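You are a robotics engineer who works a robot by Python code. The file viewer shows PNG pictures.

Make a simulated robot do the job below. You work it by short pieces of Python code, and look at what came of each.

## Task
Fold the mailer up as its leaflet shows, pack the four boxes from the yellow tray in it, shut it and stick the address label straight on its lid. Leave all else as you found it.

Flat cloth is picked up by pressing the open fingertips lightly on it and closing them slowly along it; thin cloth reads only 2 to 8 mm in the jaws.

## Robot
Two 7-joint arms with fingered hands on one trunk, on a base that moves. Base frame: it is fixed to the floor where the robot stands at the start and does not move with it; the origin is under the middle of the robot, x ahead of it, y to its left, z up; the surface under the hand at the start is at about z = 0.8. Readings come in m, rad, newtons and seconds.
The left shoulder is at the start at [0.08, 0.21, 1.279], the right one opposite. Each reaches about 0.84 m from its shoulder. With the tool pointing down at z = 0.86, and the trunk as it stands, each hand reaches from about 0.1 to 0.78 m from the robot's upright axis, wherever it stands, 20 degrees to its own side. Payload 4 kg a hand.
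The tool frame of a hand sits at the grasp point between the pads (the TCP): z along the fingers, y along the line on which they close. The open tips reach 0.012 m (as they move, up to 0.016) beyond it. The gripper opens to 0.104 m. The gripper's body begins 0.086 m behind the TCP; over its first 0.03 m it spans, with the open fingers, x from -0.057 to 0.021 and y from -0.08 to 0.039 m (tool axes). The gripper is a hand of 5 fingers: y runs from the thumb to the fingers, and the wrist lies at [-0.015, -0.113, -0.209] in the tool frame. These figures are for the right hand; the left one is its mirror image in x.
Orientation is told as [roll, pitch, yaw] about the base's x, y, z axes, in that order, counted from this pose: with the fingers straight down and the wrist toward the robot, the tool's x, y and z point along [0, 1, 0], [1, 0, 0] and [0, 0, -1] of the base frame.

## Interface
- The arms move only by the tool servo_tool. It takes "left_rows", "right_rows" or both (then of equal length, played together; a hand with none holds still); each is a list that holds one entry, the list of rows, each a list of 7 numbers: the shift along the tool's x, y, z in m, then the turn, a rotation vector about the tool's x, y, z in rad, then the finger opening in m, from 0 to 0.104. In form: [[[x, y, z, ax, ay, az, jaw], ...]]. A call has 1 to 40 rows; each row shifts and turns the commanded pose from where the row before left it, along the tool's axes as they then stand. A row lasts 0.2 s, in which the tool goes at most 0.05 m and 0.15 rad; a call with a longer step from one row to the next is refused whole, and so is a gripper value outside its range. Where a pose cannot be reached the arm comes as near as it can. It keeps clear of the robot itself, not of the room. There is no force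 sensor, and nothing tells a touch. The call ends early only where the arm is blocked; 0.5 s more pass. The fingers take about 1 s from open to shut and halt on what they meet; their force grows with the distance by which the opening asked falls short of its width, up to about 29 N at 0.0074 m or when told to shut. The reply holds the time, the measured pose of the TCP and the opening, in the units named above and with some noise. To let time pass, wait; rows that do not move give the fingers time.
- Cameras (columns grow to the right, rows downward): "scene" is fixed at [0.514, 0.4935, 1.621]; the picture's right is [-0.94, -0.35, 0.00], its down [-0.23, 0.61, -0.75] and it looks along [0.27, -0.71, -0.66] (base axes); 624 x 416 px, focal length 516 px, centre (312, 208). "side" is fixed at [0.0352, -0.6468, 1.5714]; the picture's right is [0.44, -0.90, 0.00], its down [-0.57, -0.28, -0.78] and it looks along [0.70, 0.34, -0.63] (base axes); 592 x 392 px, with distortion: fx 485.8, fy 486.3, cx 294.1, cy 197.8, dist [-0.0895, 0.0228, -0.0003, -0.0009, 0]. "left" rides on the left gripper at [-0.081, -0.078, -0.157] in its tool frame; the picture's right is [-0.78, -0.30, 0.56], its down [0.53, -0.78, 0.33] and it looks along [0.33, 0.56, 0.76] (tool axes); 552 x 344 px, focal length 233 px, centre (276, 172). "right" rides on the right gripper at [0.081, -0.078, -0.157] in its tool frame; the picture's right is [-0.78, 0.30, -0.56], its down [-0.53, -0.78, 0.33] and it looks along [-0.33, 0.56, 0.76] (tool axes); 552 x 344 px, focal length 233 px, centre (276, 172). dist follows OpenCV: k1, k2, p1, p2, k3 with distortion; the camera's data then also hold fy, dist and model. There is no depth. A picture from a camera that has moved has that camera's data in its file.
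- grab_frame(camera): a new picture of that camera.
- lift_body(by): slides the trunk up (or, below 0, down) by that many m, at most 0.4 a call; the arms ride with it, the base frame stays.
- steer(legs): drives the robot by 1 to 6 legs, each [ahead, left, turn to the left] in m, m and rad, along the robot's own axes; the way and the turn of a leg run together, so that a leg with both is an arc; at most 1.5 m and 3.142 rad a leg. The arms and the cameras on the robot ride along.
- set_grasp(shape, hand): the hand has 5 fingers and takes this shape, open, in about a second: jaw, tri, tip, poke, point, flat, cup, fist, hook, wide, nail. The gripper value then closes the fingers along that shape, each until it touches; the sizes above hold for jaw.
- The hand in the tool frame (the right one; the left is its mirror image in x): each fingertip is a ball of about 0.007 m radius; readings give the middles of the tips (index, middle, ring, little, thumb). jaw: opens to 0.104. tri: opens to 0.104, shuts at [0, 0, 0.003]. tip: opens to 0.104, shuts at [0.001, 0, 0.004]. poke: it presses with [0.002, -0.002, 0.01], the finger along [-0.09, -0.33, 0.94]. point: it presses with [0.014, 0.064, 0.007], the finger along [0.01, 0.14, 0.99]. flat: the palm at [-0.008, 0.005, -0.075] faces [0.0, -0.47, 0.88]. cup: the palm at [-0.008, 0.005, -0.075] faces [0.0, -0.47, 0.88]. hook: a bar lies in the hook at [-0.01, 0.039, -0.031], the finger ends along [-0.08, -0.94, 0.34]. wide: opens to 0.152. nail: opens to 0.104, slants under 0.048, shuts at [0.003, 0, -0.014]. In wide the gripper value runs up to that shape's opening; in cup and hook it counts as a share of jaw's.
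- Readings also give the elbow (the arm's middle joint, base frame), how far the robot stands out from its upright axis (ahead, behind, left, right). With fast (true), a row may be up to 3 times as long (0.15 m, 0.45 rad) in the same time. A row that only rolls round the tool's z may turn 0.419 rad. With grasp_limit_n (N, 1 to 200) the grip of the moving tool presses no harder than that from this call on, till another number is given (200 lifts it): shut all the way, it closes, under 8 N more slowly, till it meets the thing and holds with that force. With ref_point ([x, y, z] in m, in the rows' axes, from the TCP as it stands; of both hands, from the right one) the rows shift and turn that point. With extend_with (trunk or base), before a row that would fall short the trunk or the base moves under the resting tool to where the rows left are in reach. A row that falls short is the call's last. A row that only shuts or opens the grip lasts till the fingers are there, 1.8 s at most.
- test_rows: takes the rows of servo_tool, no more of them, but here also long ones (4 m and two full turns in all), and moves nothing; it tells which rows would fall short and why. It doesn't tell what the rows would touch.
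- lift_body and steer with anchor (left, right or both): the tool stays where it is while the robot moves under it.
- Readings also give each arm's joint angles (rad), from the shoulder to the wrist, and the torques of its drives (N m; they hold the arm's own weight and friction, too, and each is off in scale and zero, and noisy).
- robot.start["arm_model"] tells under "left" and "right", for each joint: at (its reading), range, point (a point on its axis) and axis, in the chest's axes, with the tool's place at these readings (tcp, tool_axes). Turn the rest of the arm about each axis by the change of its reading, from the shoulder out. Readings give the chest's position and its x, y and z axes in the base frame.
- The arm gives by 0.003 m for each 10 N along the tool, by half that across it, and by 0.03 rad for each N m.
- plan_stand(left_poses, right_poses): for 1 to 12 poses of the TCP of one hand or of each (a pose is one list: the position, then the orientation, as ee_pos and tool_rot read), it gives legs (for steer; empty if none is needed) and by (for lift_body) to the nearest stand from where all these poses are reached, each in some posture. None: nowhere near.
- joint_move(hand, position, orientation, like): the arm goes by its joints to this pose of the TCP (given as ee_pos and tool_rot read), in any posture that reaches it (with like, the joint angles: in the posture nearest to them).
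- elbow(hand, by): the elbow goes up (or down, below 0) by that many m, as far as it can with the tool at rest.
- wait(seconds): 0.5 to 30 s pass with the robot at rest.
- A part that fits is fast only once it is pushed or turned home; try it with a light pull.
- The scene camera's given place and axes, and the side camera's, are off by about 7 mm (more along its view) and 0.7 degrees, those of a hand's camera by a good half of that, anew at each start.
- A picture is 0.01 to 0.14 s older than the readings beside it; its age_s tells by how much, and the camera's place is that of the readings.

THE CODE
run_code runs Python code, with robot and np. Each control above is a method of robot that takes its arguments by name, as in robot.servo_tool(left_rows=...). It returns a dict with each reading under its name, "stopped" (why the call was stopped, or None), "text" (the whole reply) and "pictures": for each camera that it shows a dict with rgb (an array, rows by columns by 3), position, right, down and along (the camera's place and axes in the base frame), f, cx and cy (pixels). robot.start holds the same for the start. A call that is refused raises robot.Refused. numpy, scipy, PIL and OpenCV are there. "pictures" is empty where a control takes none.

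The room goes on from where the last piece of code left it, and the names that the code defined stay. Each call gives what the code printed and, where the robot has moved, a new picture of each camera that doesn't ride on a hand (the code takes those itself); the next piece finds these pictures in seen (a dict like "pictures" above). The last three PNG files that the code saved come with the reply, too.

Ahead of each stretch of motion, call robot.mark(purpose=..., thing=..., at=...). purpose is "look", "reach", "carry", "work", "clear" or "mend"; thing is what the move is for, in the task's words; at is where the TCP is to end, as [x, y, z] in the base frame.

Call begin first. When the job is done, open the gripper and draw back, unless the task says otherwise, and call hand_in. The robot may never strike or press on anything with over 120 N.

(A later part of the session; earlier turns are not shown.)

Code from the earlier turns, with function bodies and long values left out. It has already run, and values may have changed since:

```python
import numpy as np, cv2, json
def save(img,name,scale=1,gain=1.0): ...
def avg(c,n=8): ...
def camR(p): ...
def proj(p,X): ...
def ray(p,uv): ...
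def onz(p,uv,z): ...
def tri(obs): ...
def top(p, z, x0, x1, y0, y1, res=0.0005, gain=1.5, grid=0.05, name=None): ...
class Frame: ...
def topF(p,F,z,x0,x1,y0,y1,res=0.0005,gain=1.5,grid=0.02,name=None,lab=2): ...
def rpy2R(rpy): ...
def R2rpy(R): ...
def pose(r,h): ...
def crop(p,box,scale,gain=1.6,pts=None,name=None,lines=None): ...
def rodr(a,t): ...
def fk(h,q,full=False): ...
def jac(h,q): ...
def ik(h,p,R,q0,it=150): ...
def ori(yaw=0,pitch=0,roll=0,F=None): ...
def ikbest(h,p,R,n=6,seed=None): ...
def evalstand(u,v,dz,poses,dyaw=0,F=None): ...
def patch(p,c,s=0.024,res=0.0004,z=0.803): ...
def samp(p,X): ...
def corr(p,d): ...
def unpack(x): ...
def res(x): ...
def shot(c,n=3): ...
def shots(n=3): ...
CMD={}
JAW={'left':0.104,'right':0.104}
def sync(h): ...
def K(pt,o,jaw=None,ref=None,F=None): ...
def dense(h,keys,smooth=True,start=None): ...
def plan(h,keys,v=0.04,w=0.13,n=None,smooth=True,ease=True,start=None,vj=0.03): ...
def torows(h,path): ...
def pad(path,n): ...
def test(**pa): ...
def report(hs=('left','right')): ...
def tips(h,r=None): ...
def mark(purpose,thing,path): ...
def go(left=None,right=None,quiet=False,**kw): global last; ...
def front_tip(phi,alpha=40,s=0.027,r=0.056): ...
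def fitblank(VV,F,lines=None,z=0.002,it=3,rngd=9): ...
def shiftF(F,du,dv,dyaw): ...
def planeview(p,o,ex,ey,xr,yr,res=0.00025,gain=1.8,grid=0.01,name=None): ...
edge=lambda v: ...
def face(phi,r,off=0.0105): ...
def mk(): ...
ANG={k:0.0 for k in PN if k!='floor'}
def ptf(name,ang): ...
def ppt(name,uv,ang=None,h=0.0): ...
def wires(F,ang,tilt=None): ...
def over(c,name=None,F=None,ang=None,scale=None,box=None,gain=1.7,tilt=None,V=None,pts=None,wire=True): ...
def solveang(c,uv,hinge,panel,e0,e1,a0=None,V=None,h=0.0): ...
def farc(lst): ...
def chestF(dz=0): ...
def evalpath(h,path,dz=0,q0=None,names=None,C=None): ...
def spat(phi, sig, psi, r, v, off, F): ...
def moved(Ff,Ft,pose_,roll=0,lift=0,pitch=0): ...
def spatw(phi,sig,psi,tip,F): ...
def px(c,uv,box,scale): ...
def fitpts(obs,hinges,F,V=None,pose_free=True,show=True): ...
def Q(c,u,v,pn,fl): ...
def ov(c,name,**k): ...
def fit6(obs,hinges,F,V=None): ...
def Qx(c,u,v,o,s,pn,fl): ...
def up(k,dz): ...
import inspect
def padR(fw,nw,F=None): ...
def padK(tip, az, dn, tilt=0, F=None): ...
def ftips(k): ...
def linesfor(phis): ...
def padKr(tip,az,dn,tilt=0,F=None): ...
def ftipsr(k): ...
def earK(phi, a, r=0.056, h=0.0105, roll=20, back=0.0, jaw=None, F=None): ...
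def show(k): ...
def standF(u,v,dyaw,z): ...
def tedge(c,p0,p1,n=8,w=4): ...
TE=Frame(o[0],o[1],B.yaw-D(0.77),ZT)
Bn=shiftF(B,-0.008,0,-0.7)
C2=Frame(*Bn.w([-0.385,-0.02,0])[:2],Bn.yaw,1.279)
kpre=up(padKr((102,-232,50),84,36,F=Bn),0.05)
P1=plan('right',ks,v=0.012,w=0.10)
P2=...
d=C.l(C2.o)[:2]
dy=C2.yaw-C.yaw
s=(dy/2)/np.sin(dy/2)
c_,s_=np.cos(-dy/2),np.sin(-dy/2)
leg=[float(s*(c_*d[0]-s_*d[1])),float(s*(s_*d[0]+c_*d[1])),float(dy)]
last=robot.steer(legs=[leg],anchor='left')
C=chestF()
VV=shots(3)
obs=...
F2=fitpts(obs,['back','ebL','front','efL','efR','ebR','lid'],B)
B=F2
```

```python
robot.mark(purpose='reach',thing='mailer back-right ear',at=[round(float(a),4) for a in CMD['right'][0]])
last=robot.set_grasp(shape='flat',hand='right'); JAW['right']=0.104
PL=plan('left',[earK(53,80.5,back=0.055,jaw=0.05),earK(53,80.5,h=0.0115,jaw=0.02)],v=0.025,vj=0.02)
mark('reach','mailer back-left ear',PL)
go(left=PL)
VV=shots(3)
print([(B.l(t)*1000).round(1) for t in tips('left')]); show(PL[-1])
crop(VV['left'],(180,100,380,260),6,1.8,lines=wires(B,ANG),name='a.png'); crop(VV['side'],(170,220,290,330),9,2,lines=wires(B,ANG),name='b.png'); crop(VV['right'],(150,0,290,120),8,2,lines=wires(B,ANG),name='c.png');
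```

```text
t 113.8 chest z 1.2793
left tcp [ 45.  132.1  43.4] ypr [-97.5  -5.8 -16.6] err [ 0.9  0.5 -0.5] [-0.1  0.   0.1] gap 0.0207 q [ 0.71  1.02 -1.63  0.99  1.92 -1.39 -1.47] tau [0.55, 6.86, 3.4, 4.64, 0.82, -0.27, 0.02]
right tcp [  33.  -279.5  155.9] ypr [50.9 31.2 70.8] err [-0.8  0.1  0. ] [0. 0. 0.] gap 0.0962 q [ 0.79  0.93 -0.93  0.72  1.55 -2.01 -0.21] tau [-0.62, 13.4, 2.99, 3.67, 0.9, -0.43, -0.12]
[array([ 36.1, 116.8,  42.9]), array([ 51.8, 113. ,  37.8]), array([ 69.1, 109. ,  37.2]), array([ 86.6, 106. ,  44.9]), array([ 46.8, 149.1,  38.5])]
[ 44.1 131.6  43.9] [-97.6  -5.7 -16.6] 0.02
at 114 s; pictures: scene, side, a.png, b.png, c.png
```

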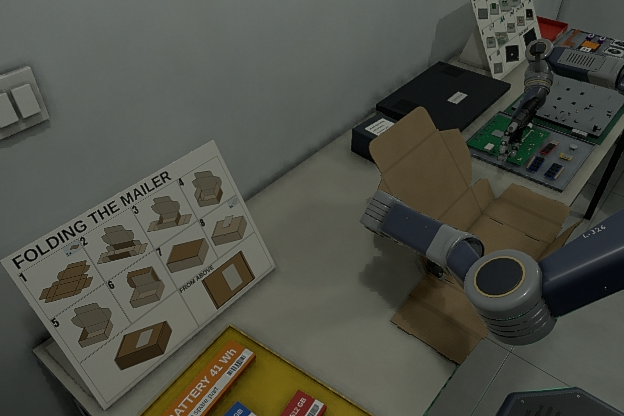

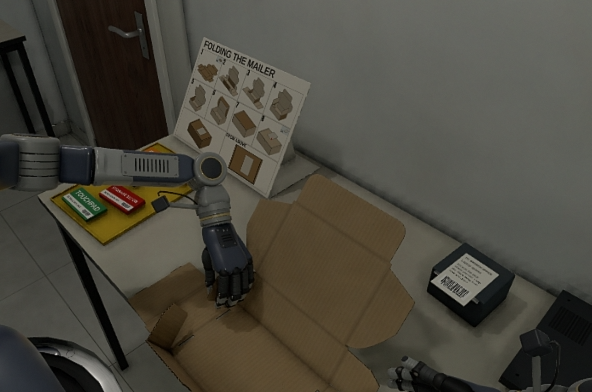

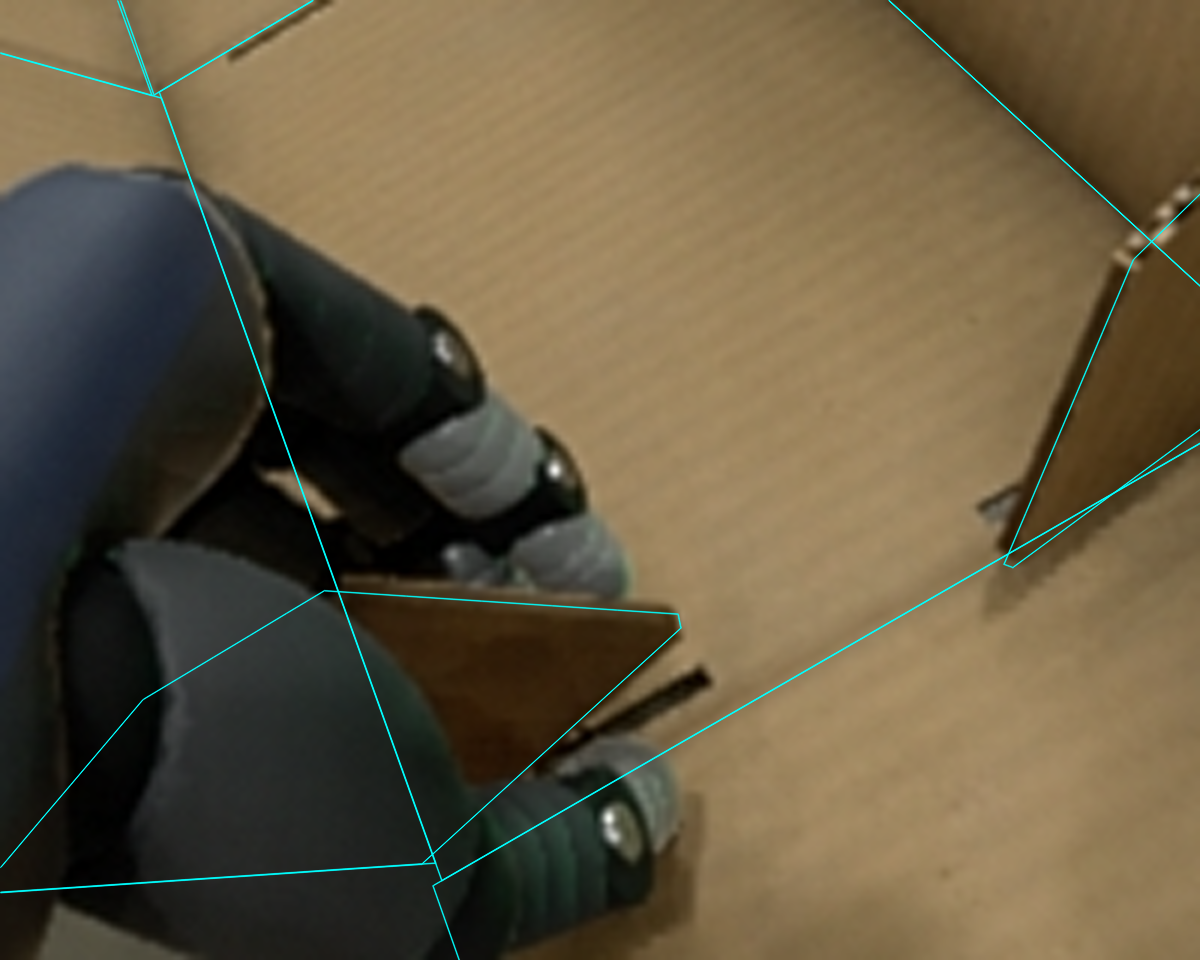

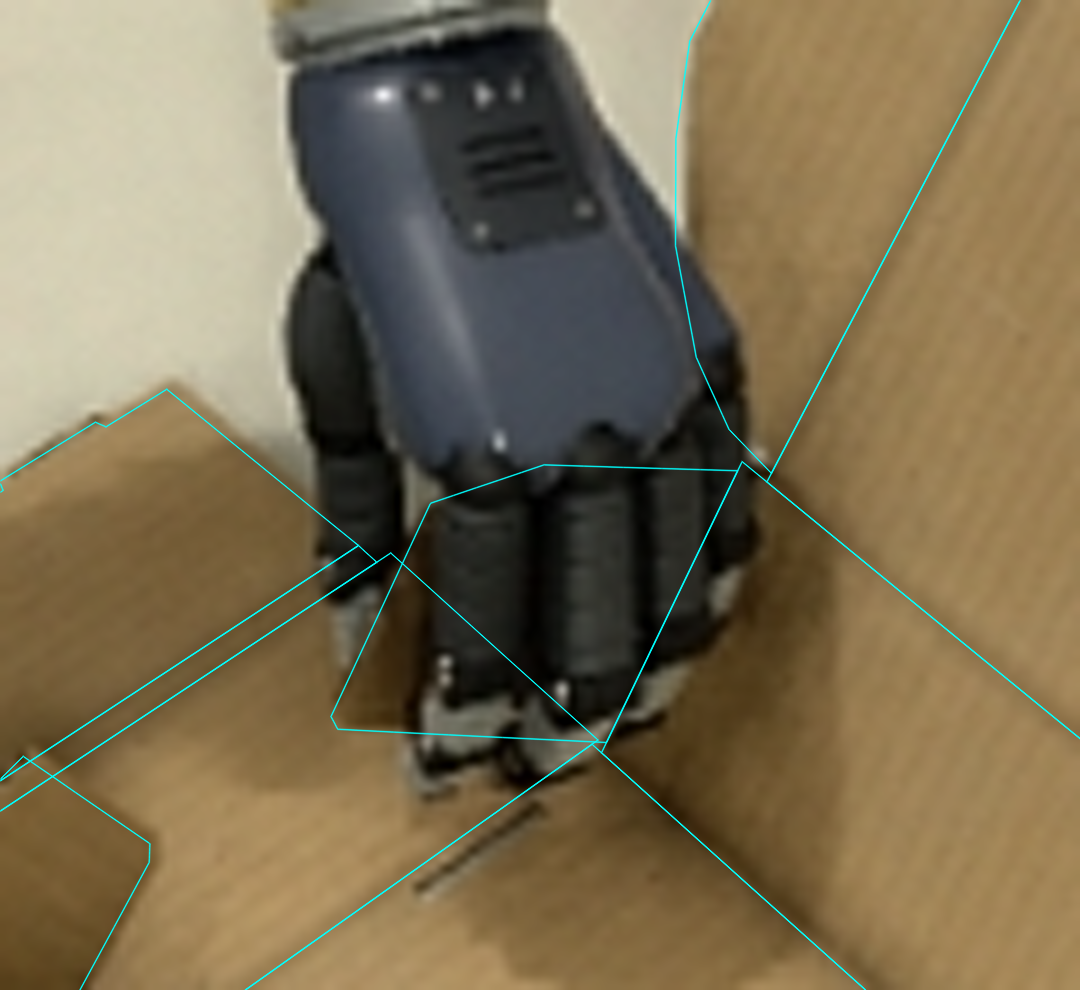

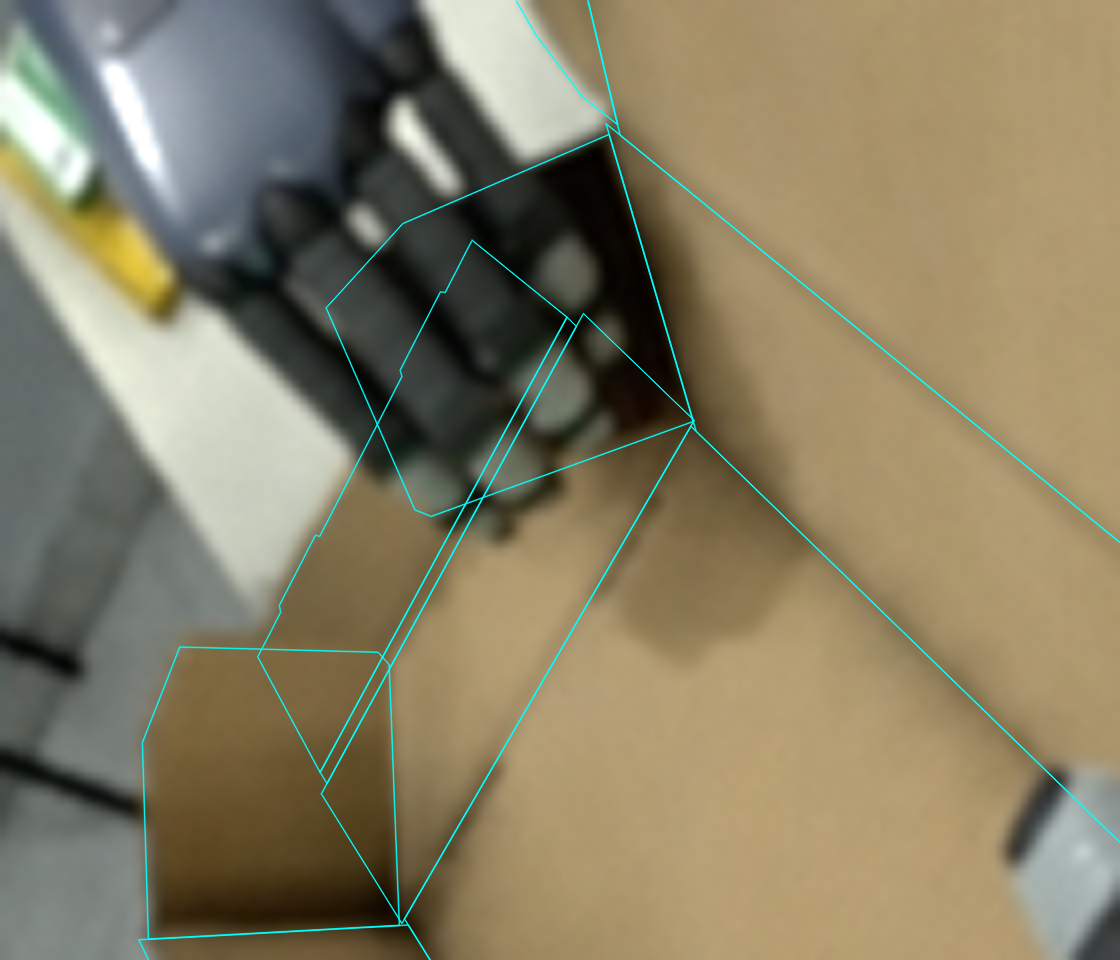

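```python
kc=(CMD['left'][0],CMD['left'][1],0.0)
PL=[kc,kc]+plan('left',[earK(66,83,h=0.0115),earK(78,95,h=0.0115),earK(83,107,h=0.0115),earK(86.5,110,h=0.0115)],v=0.012,w=0.10,start=kc)
print(len(PL)); t=test(left=PL)
mark('work','mailer back wall, held upright by its left ear',PL)
go(left=PL)
VV=shots(3)
ANG.update(back=86,ebL=110)
print([(B.l(t)*1000).round(1) for t in tips('left')]); show(PL[-1])
ov('side','a.png'); ov('right','b.png'); ov('left','c.png')
```

```text
12
left 12 every row is in reach
t 117.7 chest z 1.2777
left tcp [ 29.5 103.6  17.5] ypr [-69.9   1.1  16.7] err [-0.   0.4  1.3] [-0.1 -0.   0.1] gap 0.0001 q [ 1.26  0.79 -2.05  1.73  0.78 -0.68 -0.6 ] tau [0.26, 3.16, 1.96, 6.01, -0.09, 0.35, -0.01]
right tcp [  32.8 -279.5  155.9] ypr [50.9 31.2 70.8] err [-0.9  0.2  0. ] [0. 0. 0.] gap 0.0962 q [ 0.79  0.93 -0.93  0.72  1.55 -2.02 -0.21] tau [-0.82, 13.8, 2.92, 3.59, 0.9, -0.42, -0.13]
[array([25.9, 97.6, 11.1]), array([ 42.7, 104.2,  18.2]), array([ 55.7, 110.2,  25. ]), array([ 64.4, 112.7,  40.9]), array([ 27.3, 109.4,  16.3])]
[ 29.5 103.2  16.2] [-70.    1.2  16.7] 0.0
at 118 s; pictures: scene, side, a.png, b.png, c.png
```

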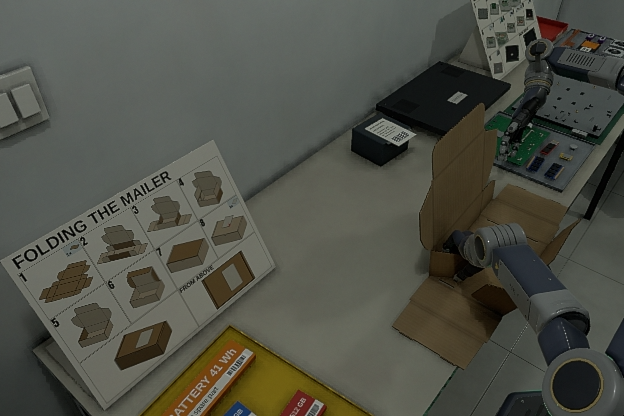

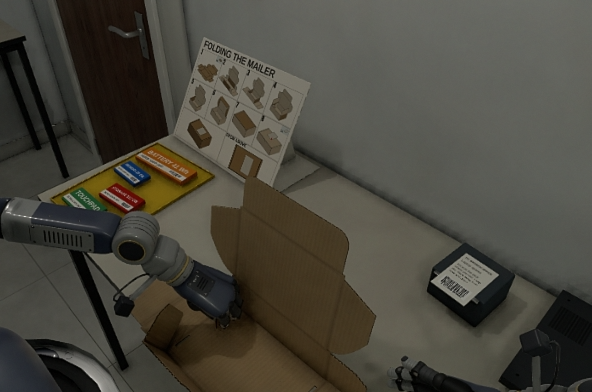

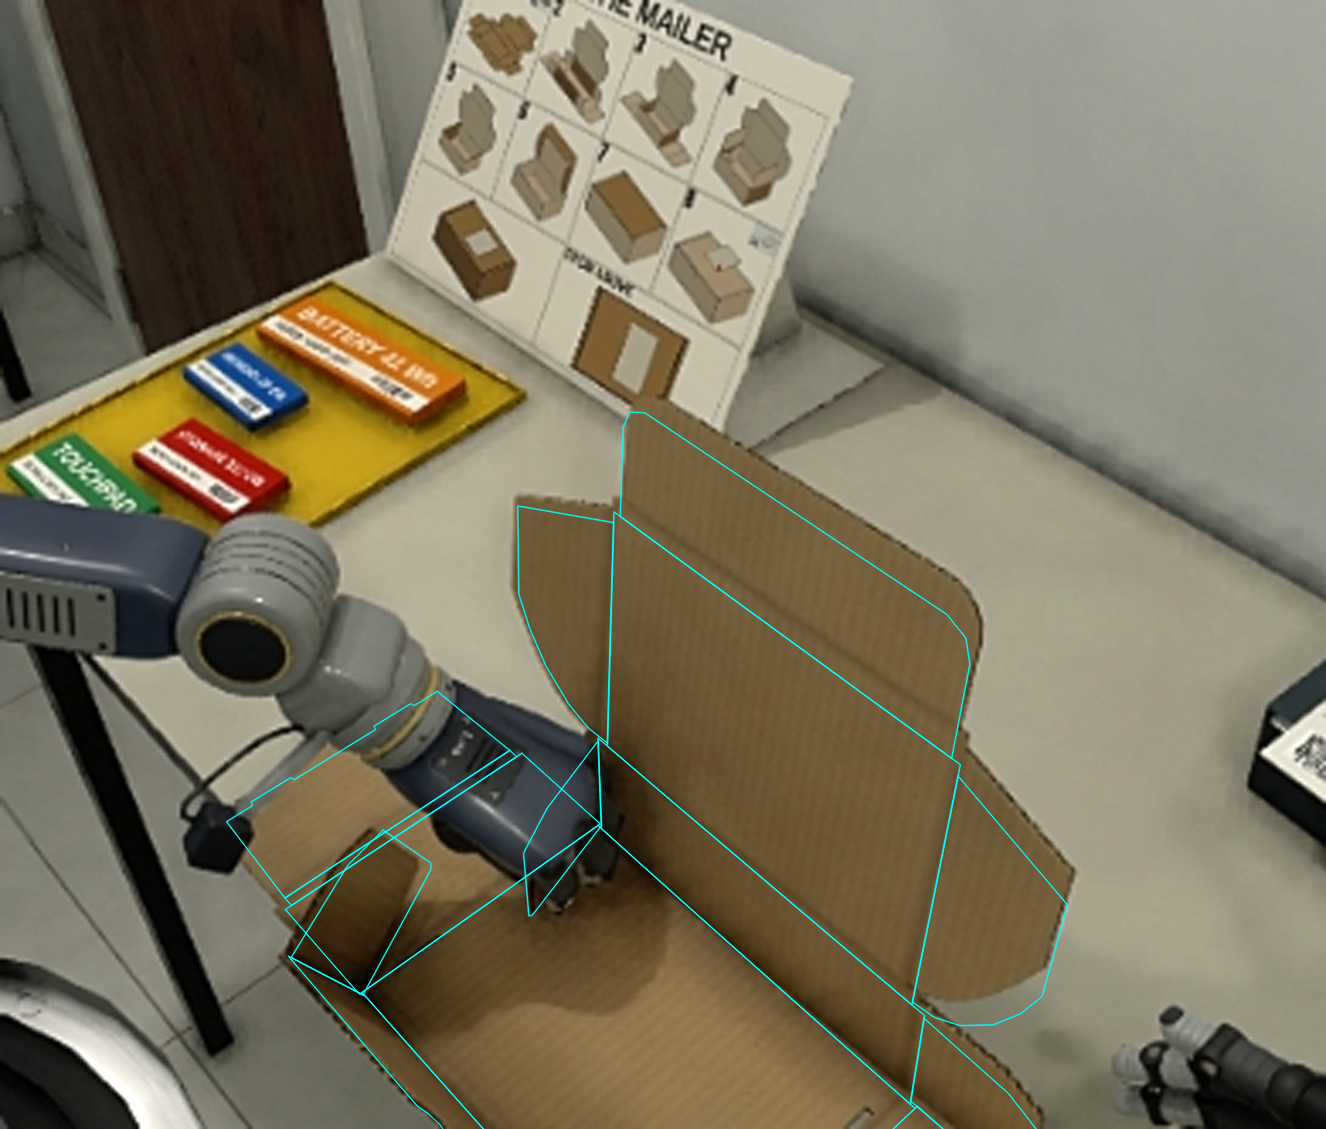

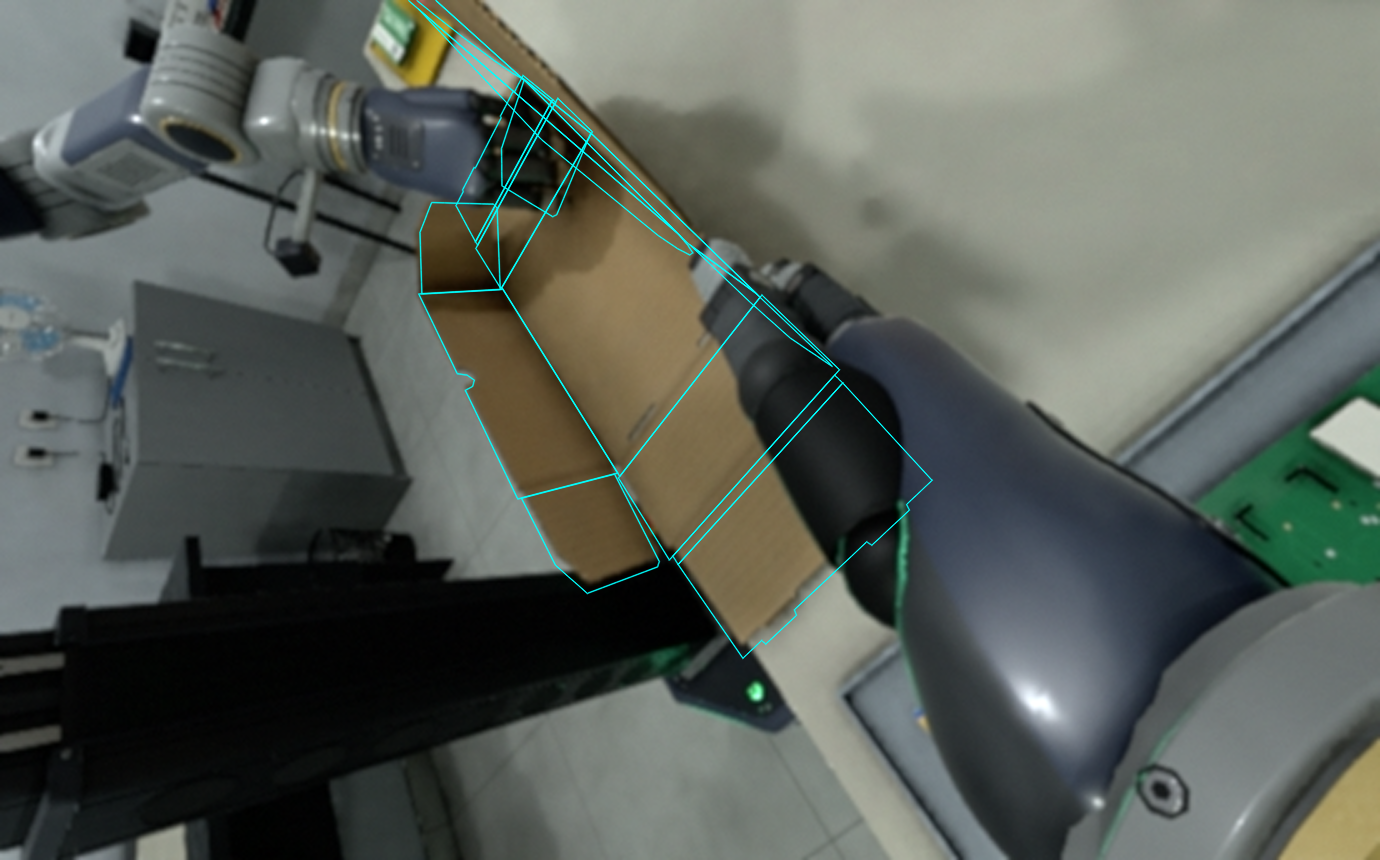

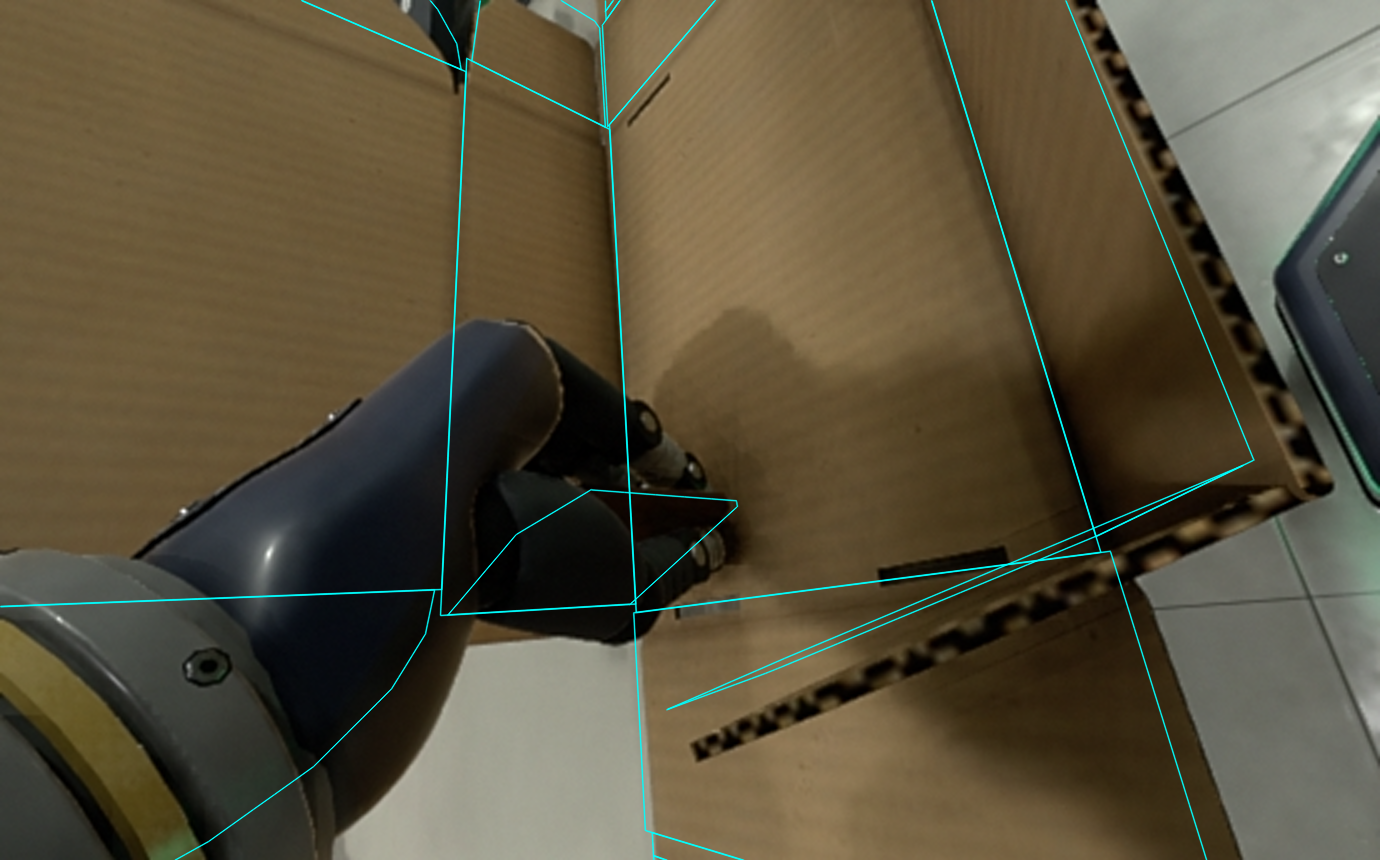

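```python
obs=[Q('left',1322,487,'front',(-156.5,122.4)),Q('side',281,957,'front',(-156.5,122.4)),Q('right',417,290,'front',(-156.5,122.4)),Q('right',523,490,'front',(-156.5,-122.4)),Q('right',589,583,'efR',(-139,-199.2)),Q('left',697,752,'efL',(-139,199.2)),Q('side',419,865,'efL',(-86,198)),Q('right',746,643,'inR',(-75.5,-280)),Q('left',1006,556,'floor',(-61,120)),Q('left',880,578,'floor',(-27,120)),Q('left',629,124,'floor',(61,-120)),Q('left',669,76,'floor',(27,-120)),Q('left',1137,581,'outL',(-83,125.7)),Q('right',629,438,'floor',(-61,-120)),Q('right',654,403,'floor',(-27,-120)),Q('side',1075,873,'dR',(287,-180)),Q('side',517,497,'dL',(287,180)),Q('side',968,735,'lid',(315.6,-114.2)),Q('side',616,502,'lid',(315.6,114.2)),Q('side',919,992,'back',(156.3,-122.4)),Q('left',457,93,'back',(156.3,-122.4))]
obs+=[('scene',np.array([392.5,325]),'inL',(75.5,280)),('scene',np.array([463,368.5]),'inL',(-75.5,280))]
F2,tl=fit6(obs,['back','front','efL','lid'],B)
ov('scene','a.png',F=F2,tilt=tl); ov('right','b.png',F=F2,tilt=tl); ov('left','c.png',F=F2,tilt=tl)
```

```text
shift [0.8 6.2] 1.47 roll,pitch,z [-0.1 -0.4 -0.9] {'back': 79.8, 'front': 64.7, 'efL': 72.6, 'lid': 1.3} res [0.1 0.5 2.2 1.3 0.7 1.  0.6 0.6 2.2 0.6 0.1 0.8 4.8 1.8 1.7 0.7 0.8 0.7
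 1.4 2.2 0.7 1.4 2.1]
at 118 s; pictures: a.png, b.png, c.png
```

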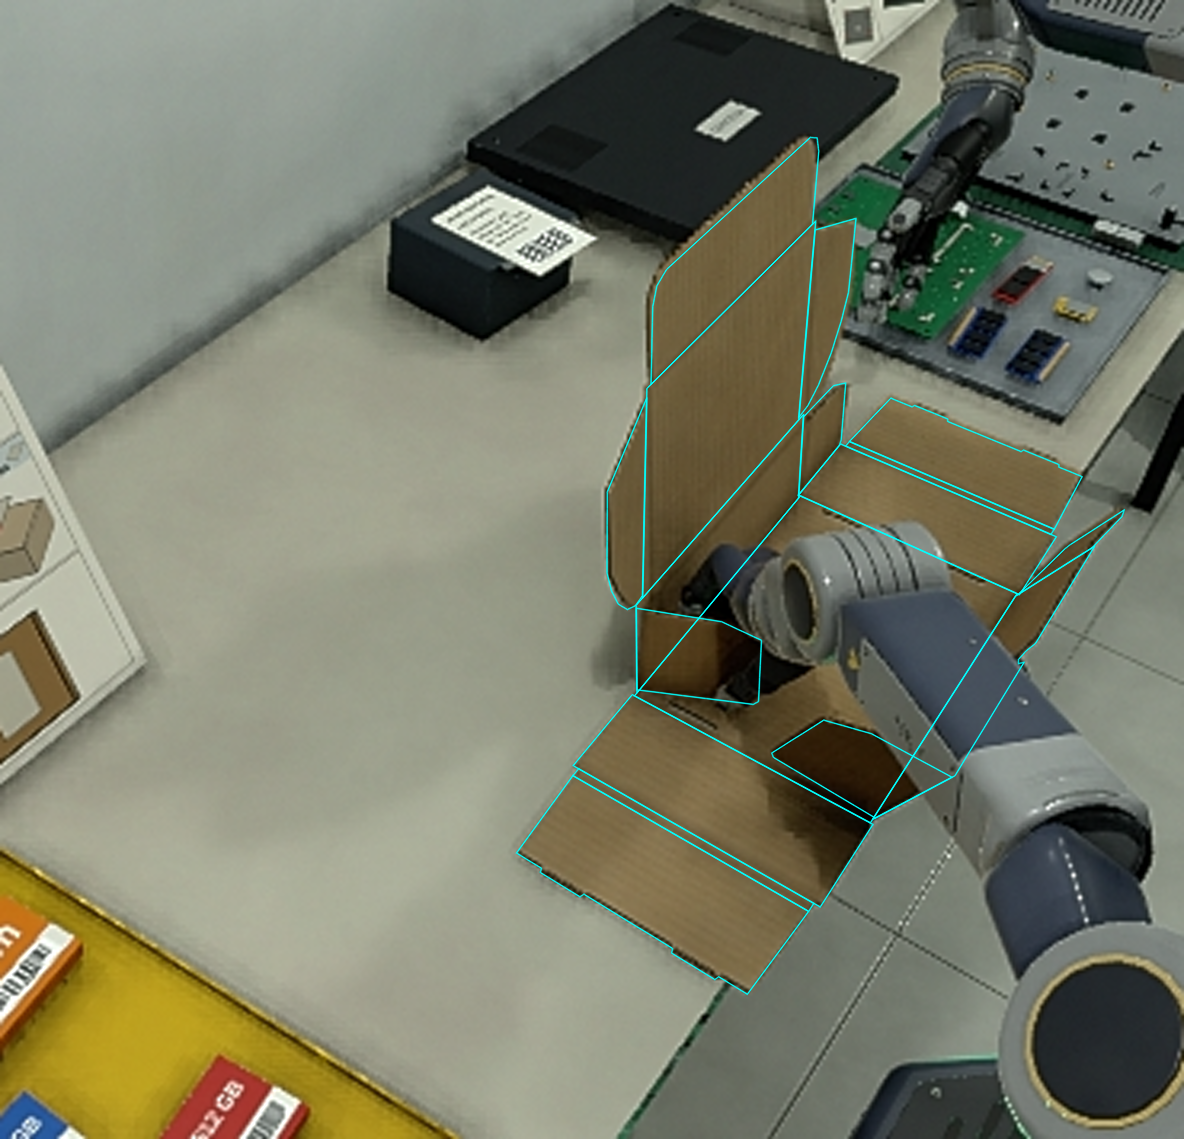

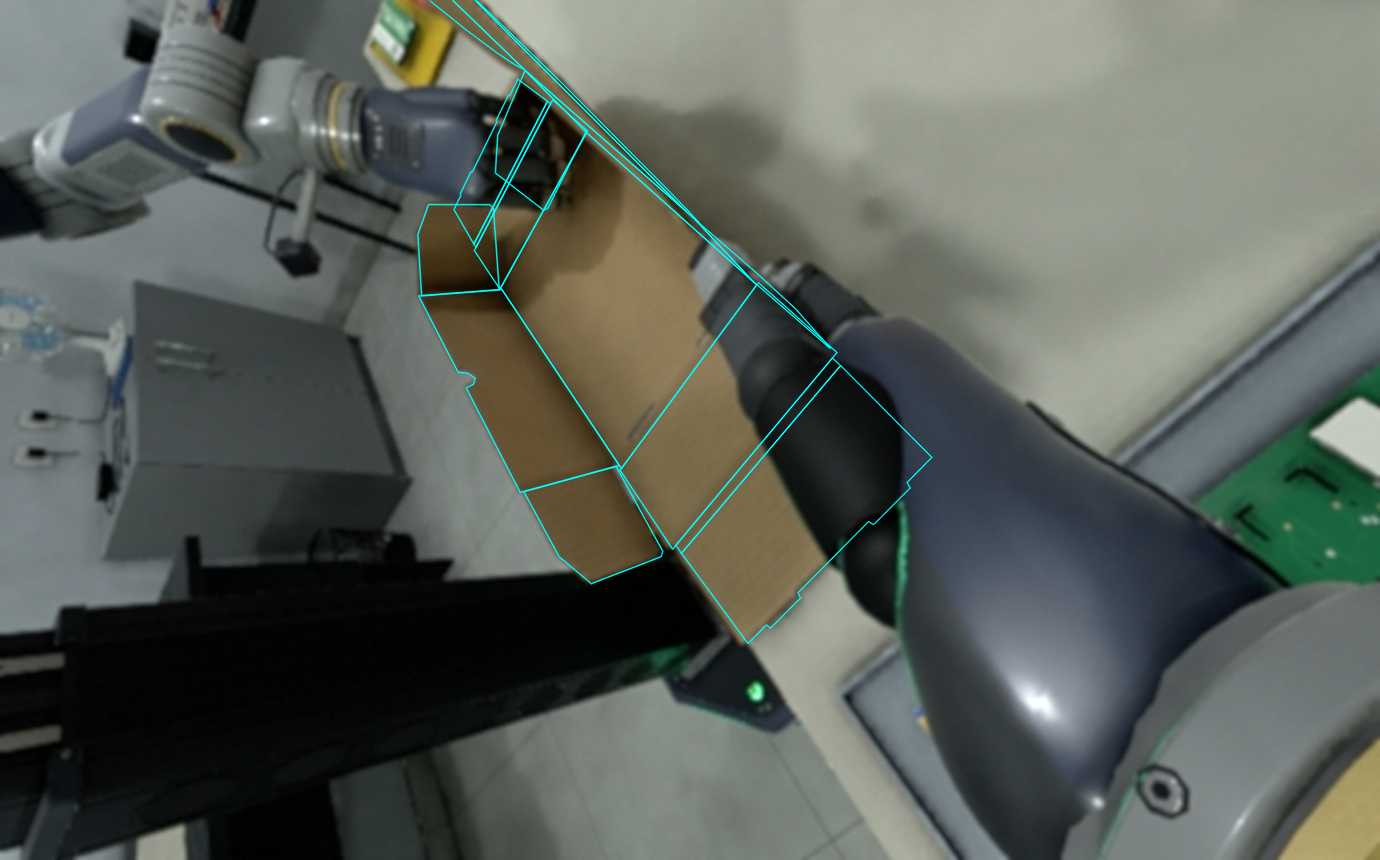

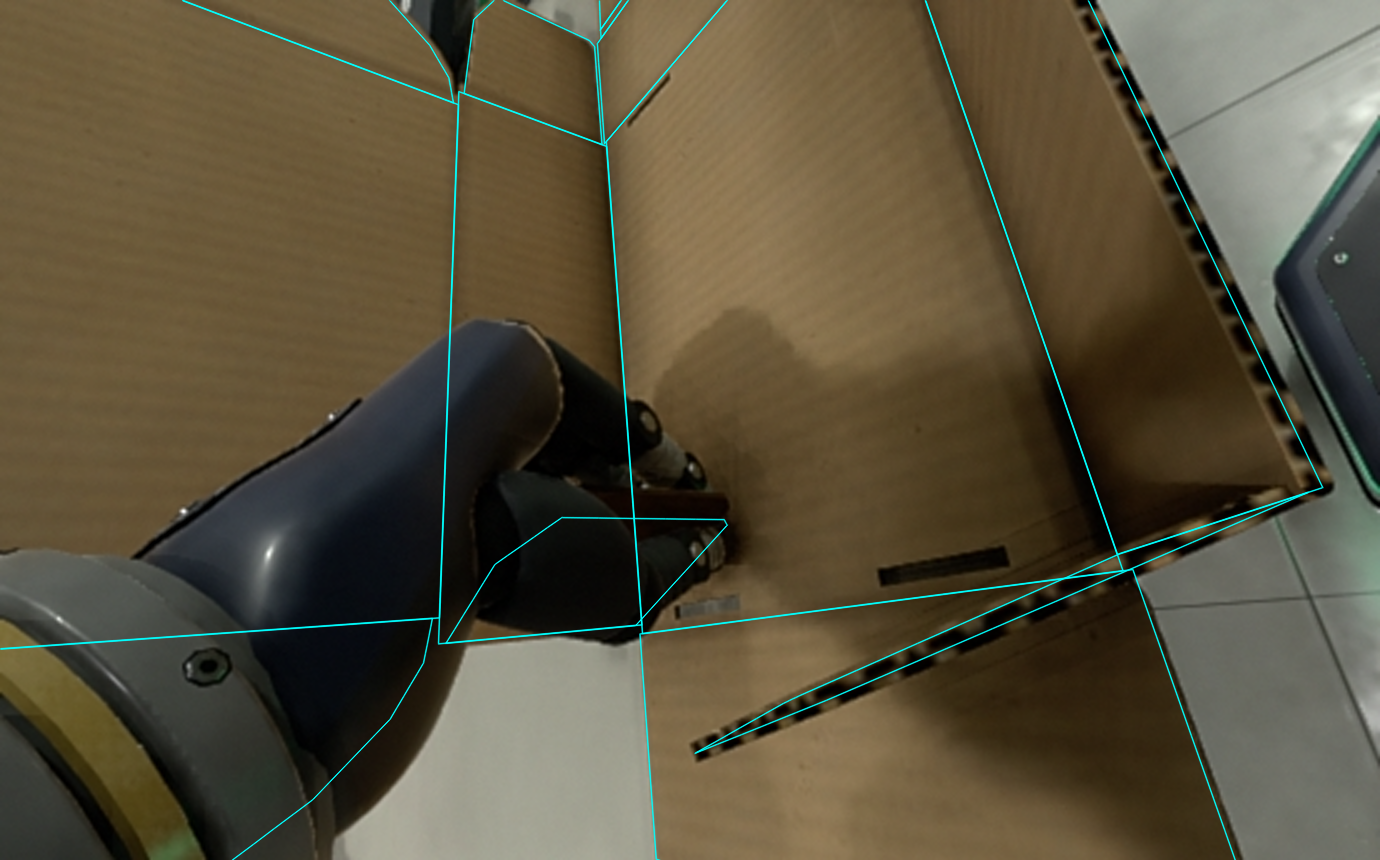

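```python
B=F2; V0=VV
crop(V0['left'],(200,150,320,260),8,3.0,name='a.png')
last=robot.wait(seconds=2)
VV=shots(3)
crop(VV['left'],(200,150,320,260),8,3.0,name='b.png')
def shiftof(c,box,Va,Vb):
    x0,y0,x1,y1=box; a=np.float32(np.asarray(Va[c]['rgb']).mean(2)[y0:y1,x0:x1]); b=np.float32(np.asarray(Vb[c]['rgb']).mean(2)[y0:y1,x0:x1])
    W=np.eye(2,3,dtype=np.float32); cv2.findTransformECC(a,b,W,cv2.MOTION_TRANSLATION); return W[:,2].round(2)
print('lid top',shiftof('scene',(425,95,495,160),V0,VV),shiftof('side',(320,220,360,260),V0,VV),'panel',shiftof('scene',(385,310,440,360),V0,VV))
print([(B.l(t)*1000).round(1) for t in tips('left')]); report(('left',))
```

```text
lid top [ 0.02 -0.02] [-0.06  0.15] panel [-0.    0.01]
[array([28.3, 90.4, 12.3]), array([42. , 96.2, 17.1]), array([ 57.4, 102.5,  24.9]), array([ 66.3, 104.9,  40.8]), array([ 28.4, 103.3,  15.7])]
left tcp [31.1 96.6 17.5] ypr [-71.4   1.1  16.6] err [-0.1  0.3  1.3] [-0.2  0.1  0.1] gap 0.0001 q [ 1.26  0.79 -2.05  1.73  0.78 -0.68 -0.6 ] tau [0.4, 3.11, 2.38, 6.41, -0.11, 0.5, -0.06]
at 120 s; pictures: scene, side, a.png, b.png
```

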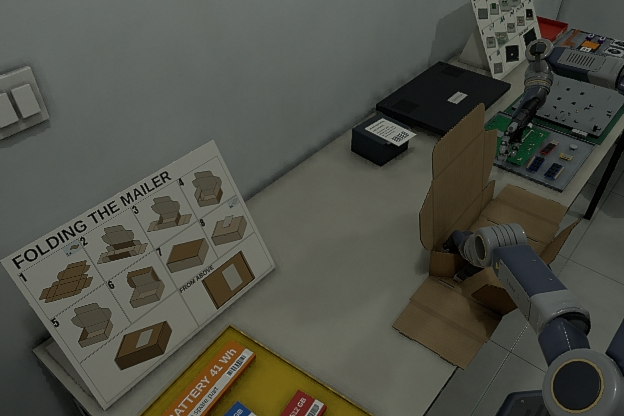

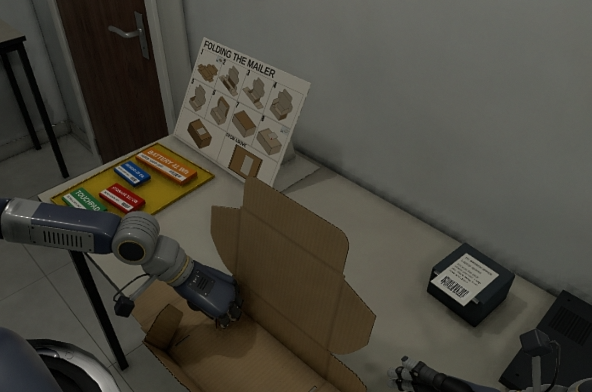

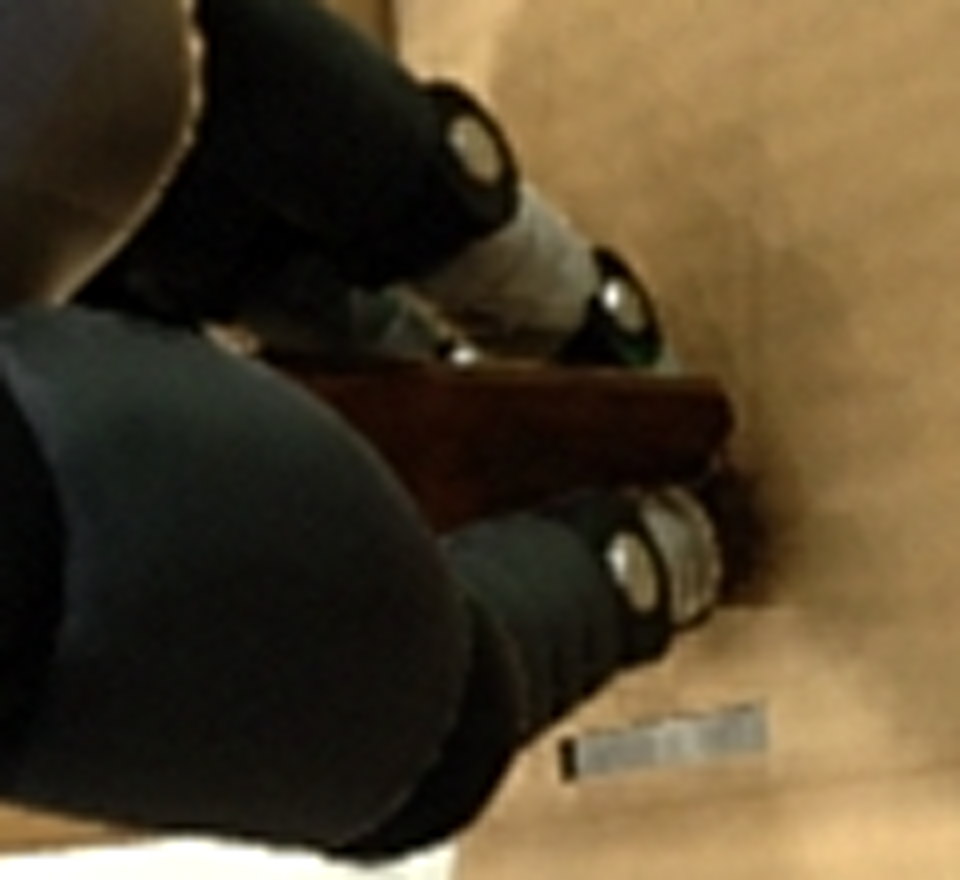

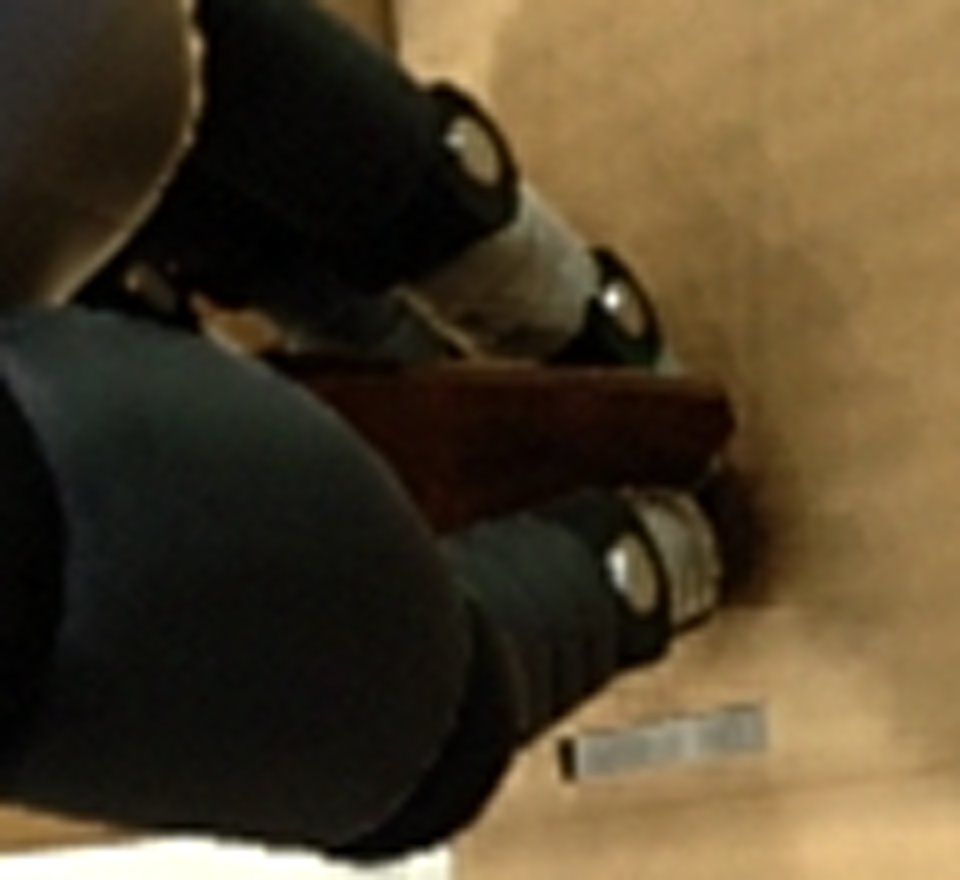

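```python
PL=plan('left',[up((CMD['left'][0]+B.R@np.array([-0.0007,0,0]),CMD['left'][1],None),-0.0125)],v=0.004)
PR=plan('right',[padKr((110,-222,62),84,36),padKr((110,-196,41),85,35),padKr((108,-183,38),86,35)],v=0.025)
for k in PR: print(ftipsr(k).tolist())
t=test(right=PR)
mark('reach','mailer back-right ear',PR)
go(left=PL,right=PR)
V0=VV; VV=shots(3)
print([(B.l(t)*1000).round(1) for t in tips('left')])
ANG.update(back=84,ebL=118)
ov('scene','a.png'); ov('right','b.png'); ov('left','c.png')
```

```text
[[102.0, -227.0, 111.0], [100.0, -231.0, 88.0], [94.0, -252.0, 76.0], [97.0, -284.0, 72.0], [102.0, -244.0, 168.0]]
[[111.0, -220.0, 92.0], [108.0, -225.0, 68.0], [102.0, -246.0, 57.0], [106.0, -277.0, 53.0], [111.0, -237.0, 149.0]]
[[114.0, -208.0, 74.0], [111.0, -213.0, 51.0], [106.0, -234.0, 39.0], [110.0, -265.0, 34.0], [114.0, -226.0, 131.0]]
[[112.0, -188.0, 63.0], [110.0, -192.0, 40.0], [105.0, -213.0, 28.0], [109.0, -244.0, 23.0], [113.0, -206.0, 120.0]]
[[110.0, -179.0, 61.0], [108.0, -183.0, 38.0], [103.0, -204.0, 26.0], [108.0, -235.0, 21.0], [111.0, -197.0, 118.0]]
right 5 every row is in reach
t 121.6 chest z 1.2773
left tcp [30.8 94.5 16.9] ypr [-71.2   0.3  16.8] err [ 0.4 -1.9 13.2] [-0.8 -0.3  0.3] gap 0.0001 q [ 1.26  0.78 -2.05  1.72  0.78 -0.66 -0.61] tau [-0.56, 2.29, -3.9, -2.69, -0.08, -2.5, -0.06]
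right tcp [  42.6 -240.9   94.2] ypr [53.1 30.3 71.8] err [-0.3 -0.8  0.4] [0.1 0.  0.1] gap 0.0962 q [ 0.54  0.95 -0.92  0.38  1.53 -1.89 -0.42] tau [-0.83, 14.13, 2.23, 3.67, 0.88, -0.66, -0.12]
[array([27.1, 88.9, 12.8]), array([41.9, 94.3, 17.7]), array([ 55.9, 101.7,  25.6]), array([ 65.9, 103.1,  40.4]), array([ 28. , 101.4,  14.2])]
at 122 s; pictures: scene, side, a.png, b.png, c.png
```

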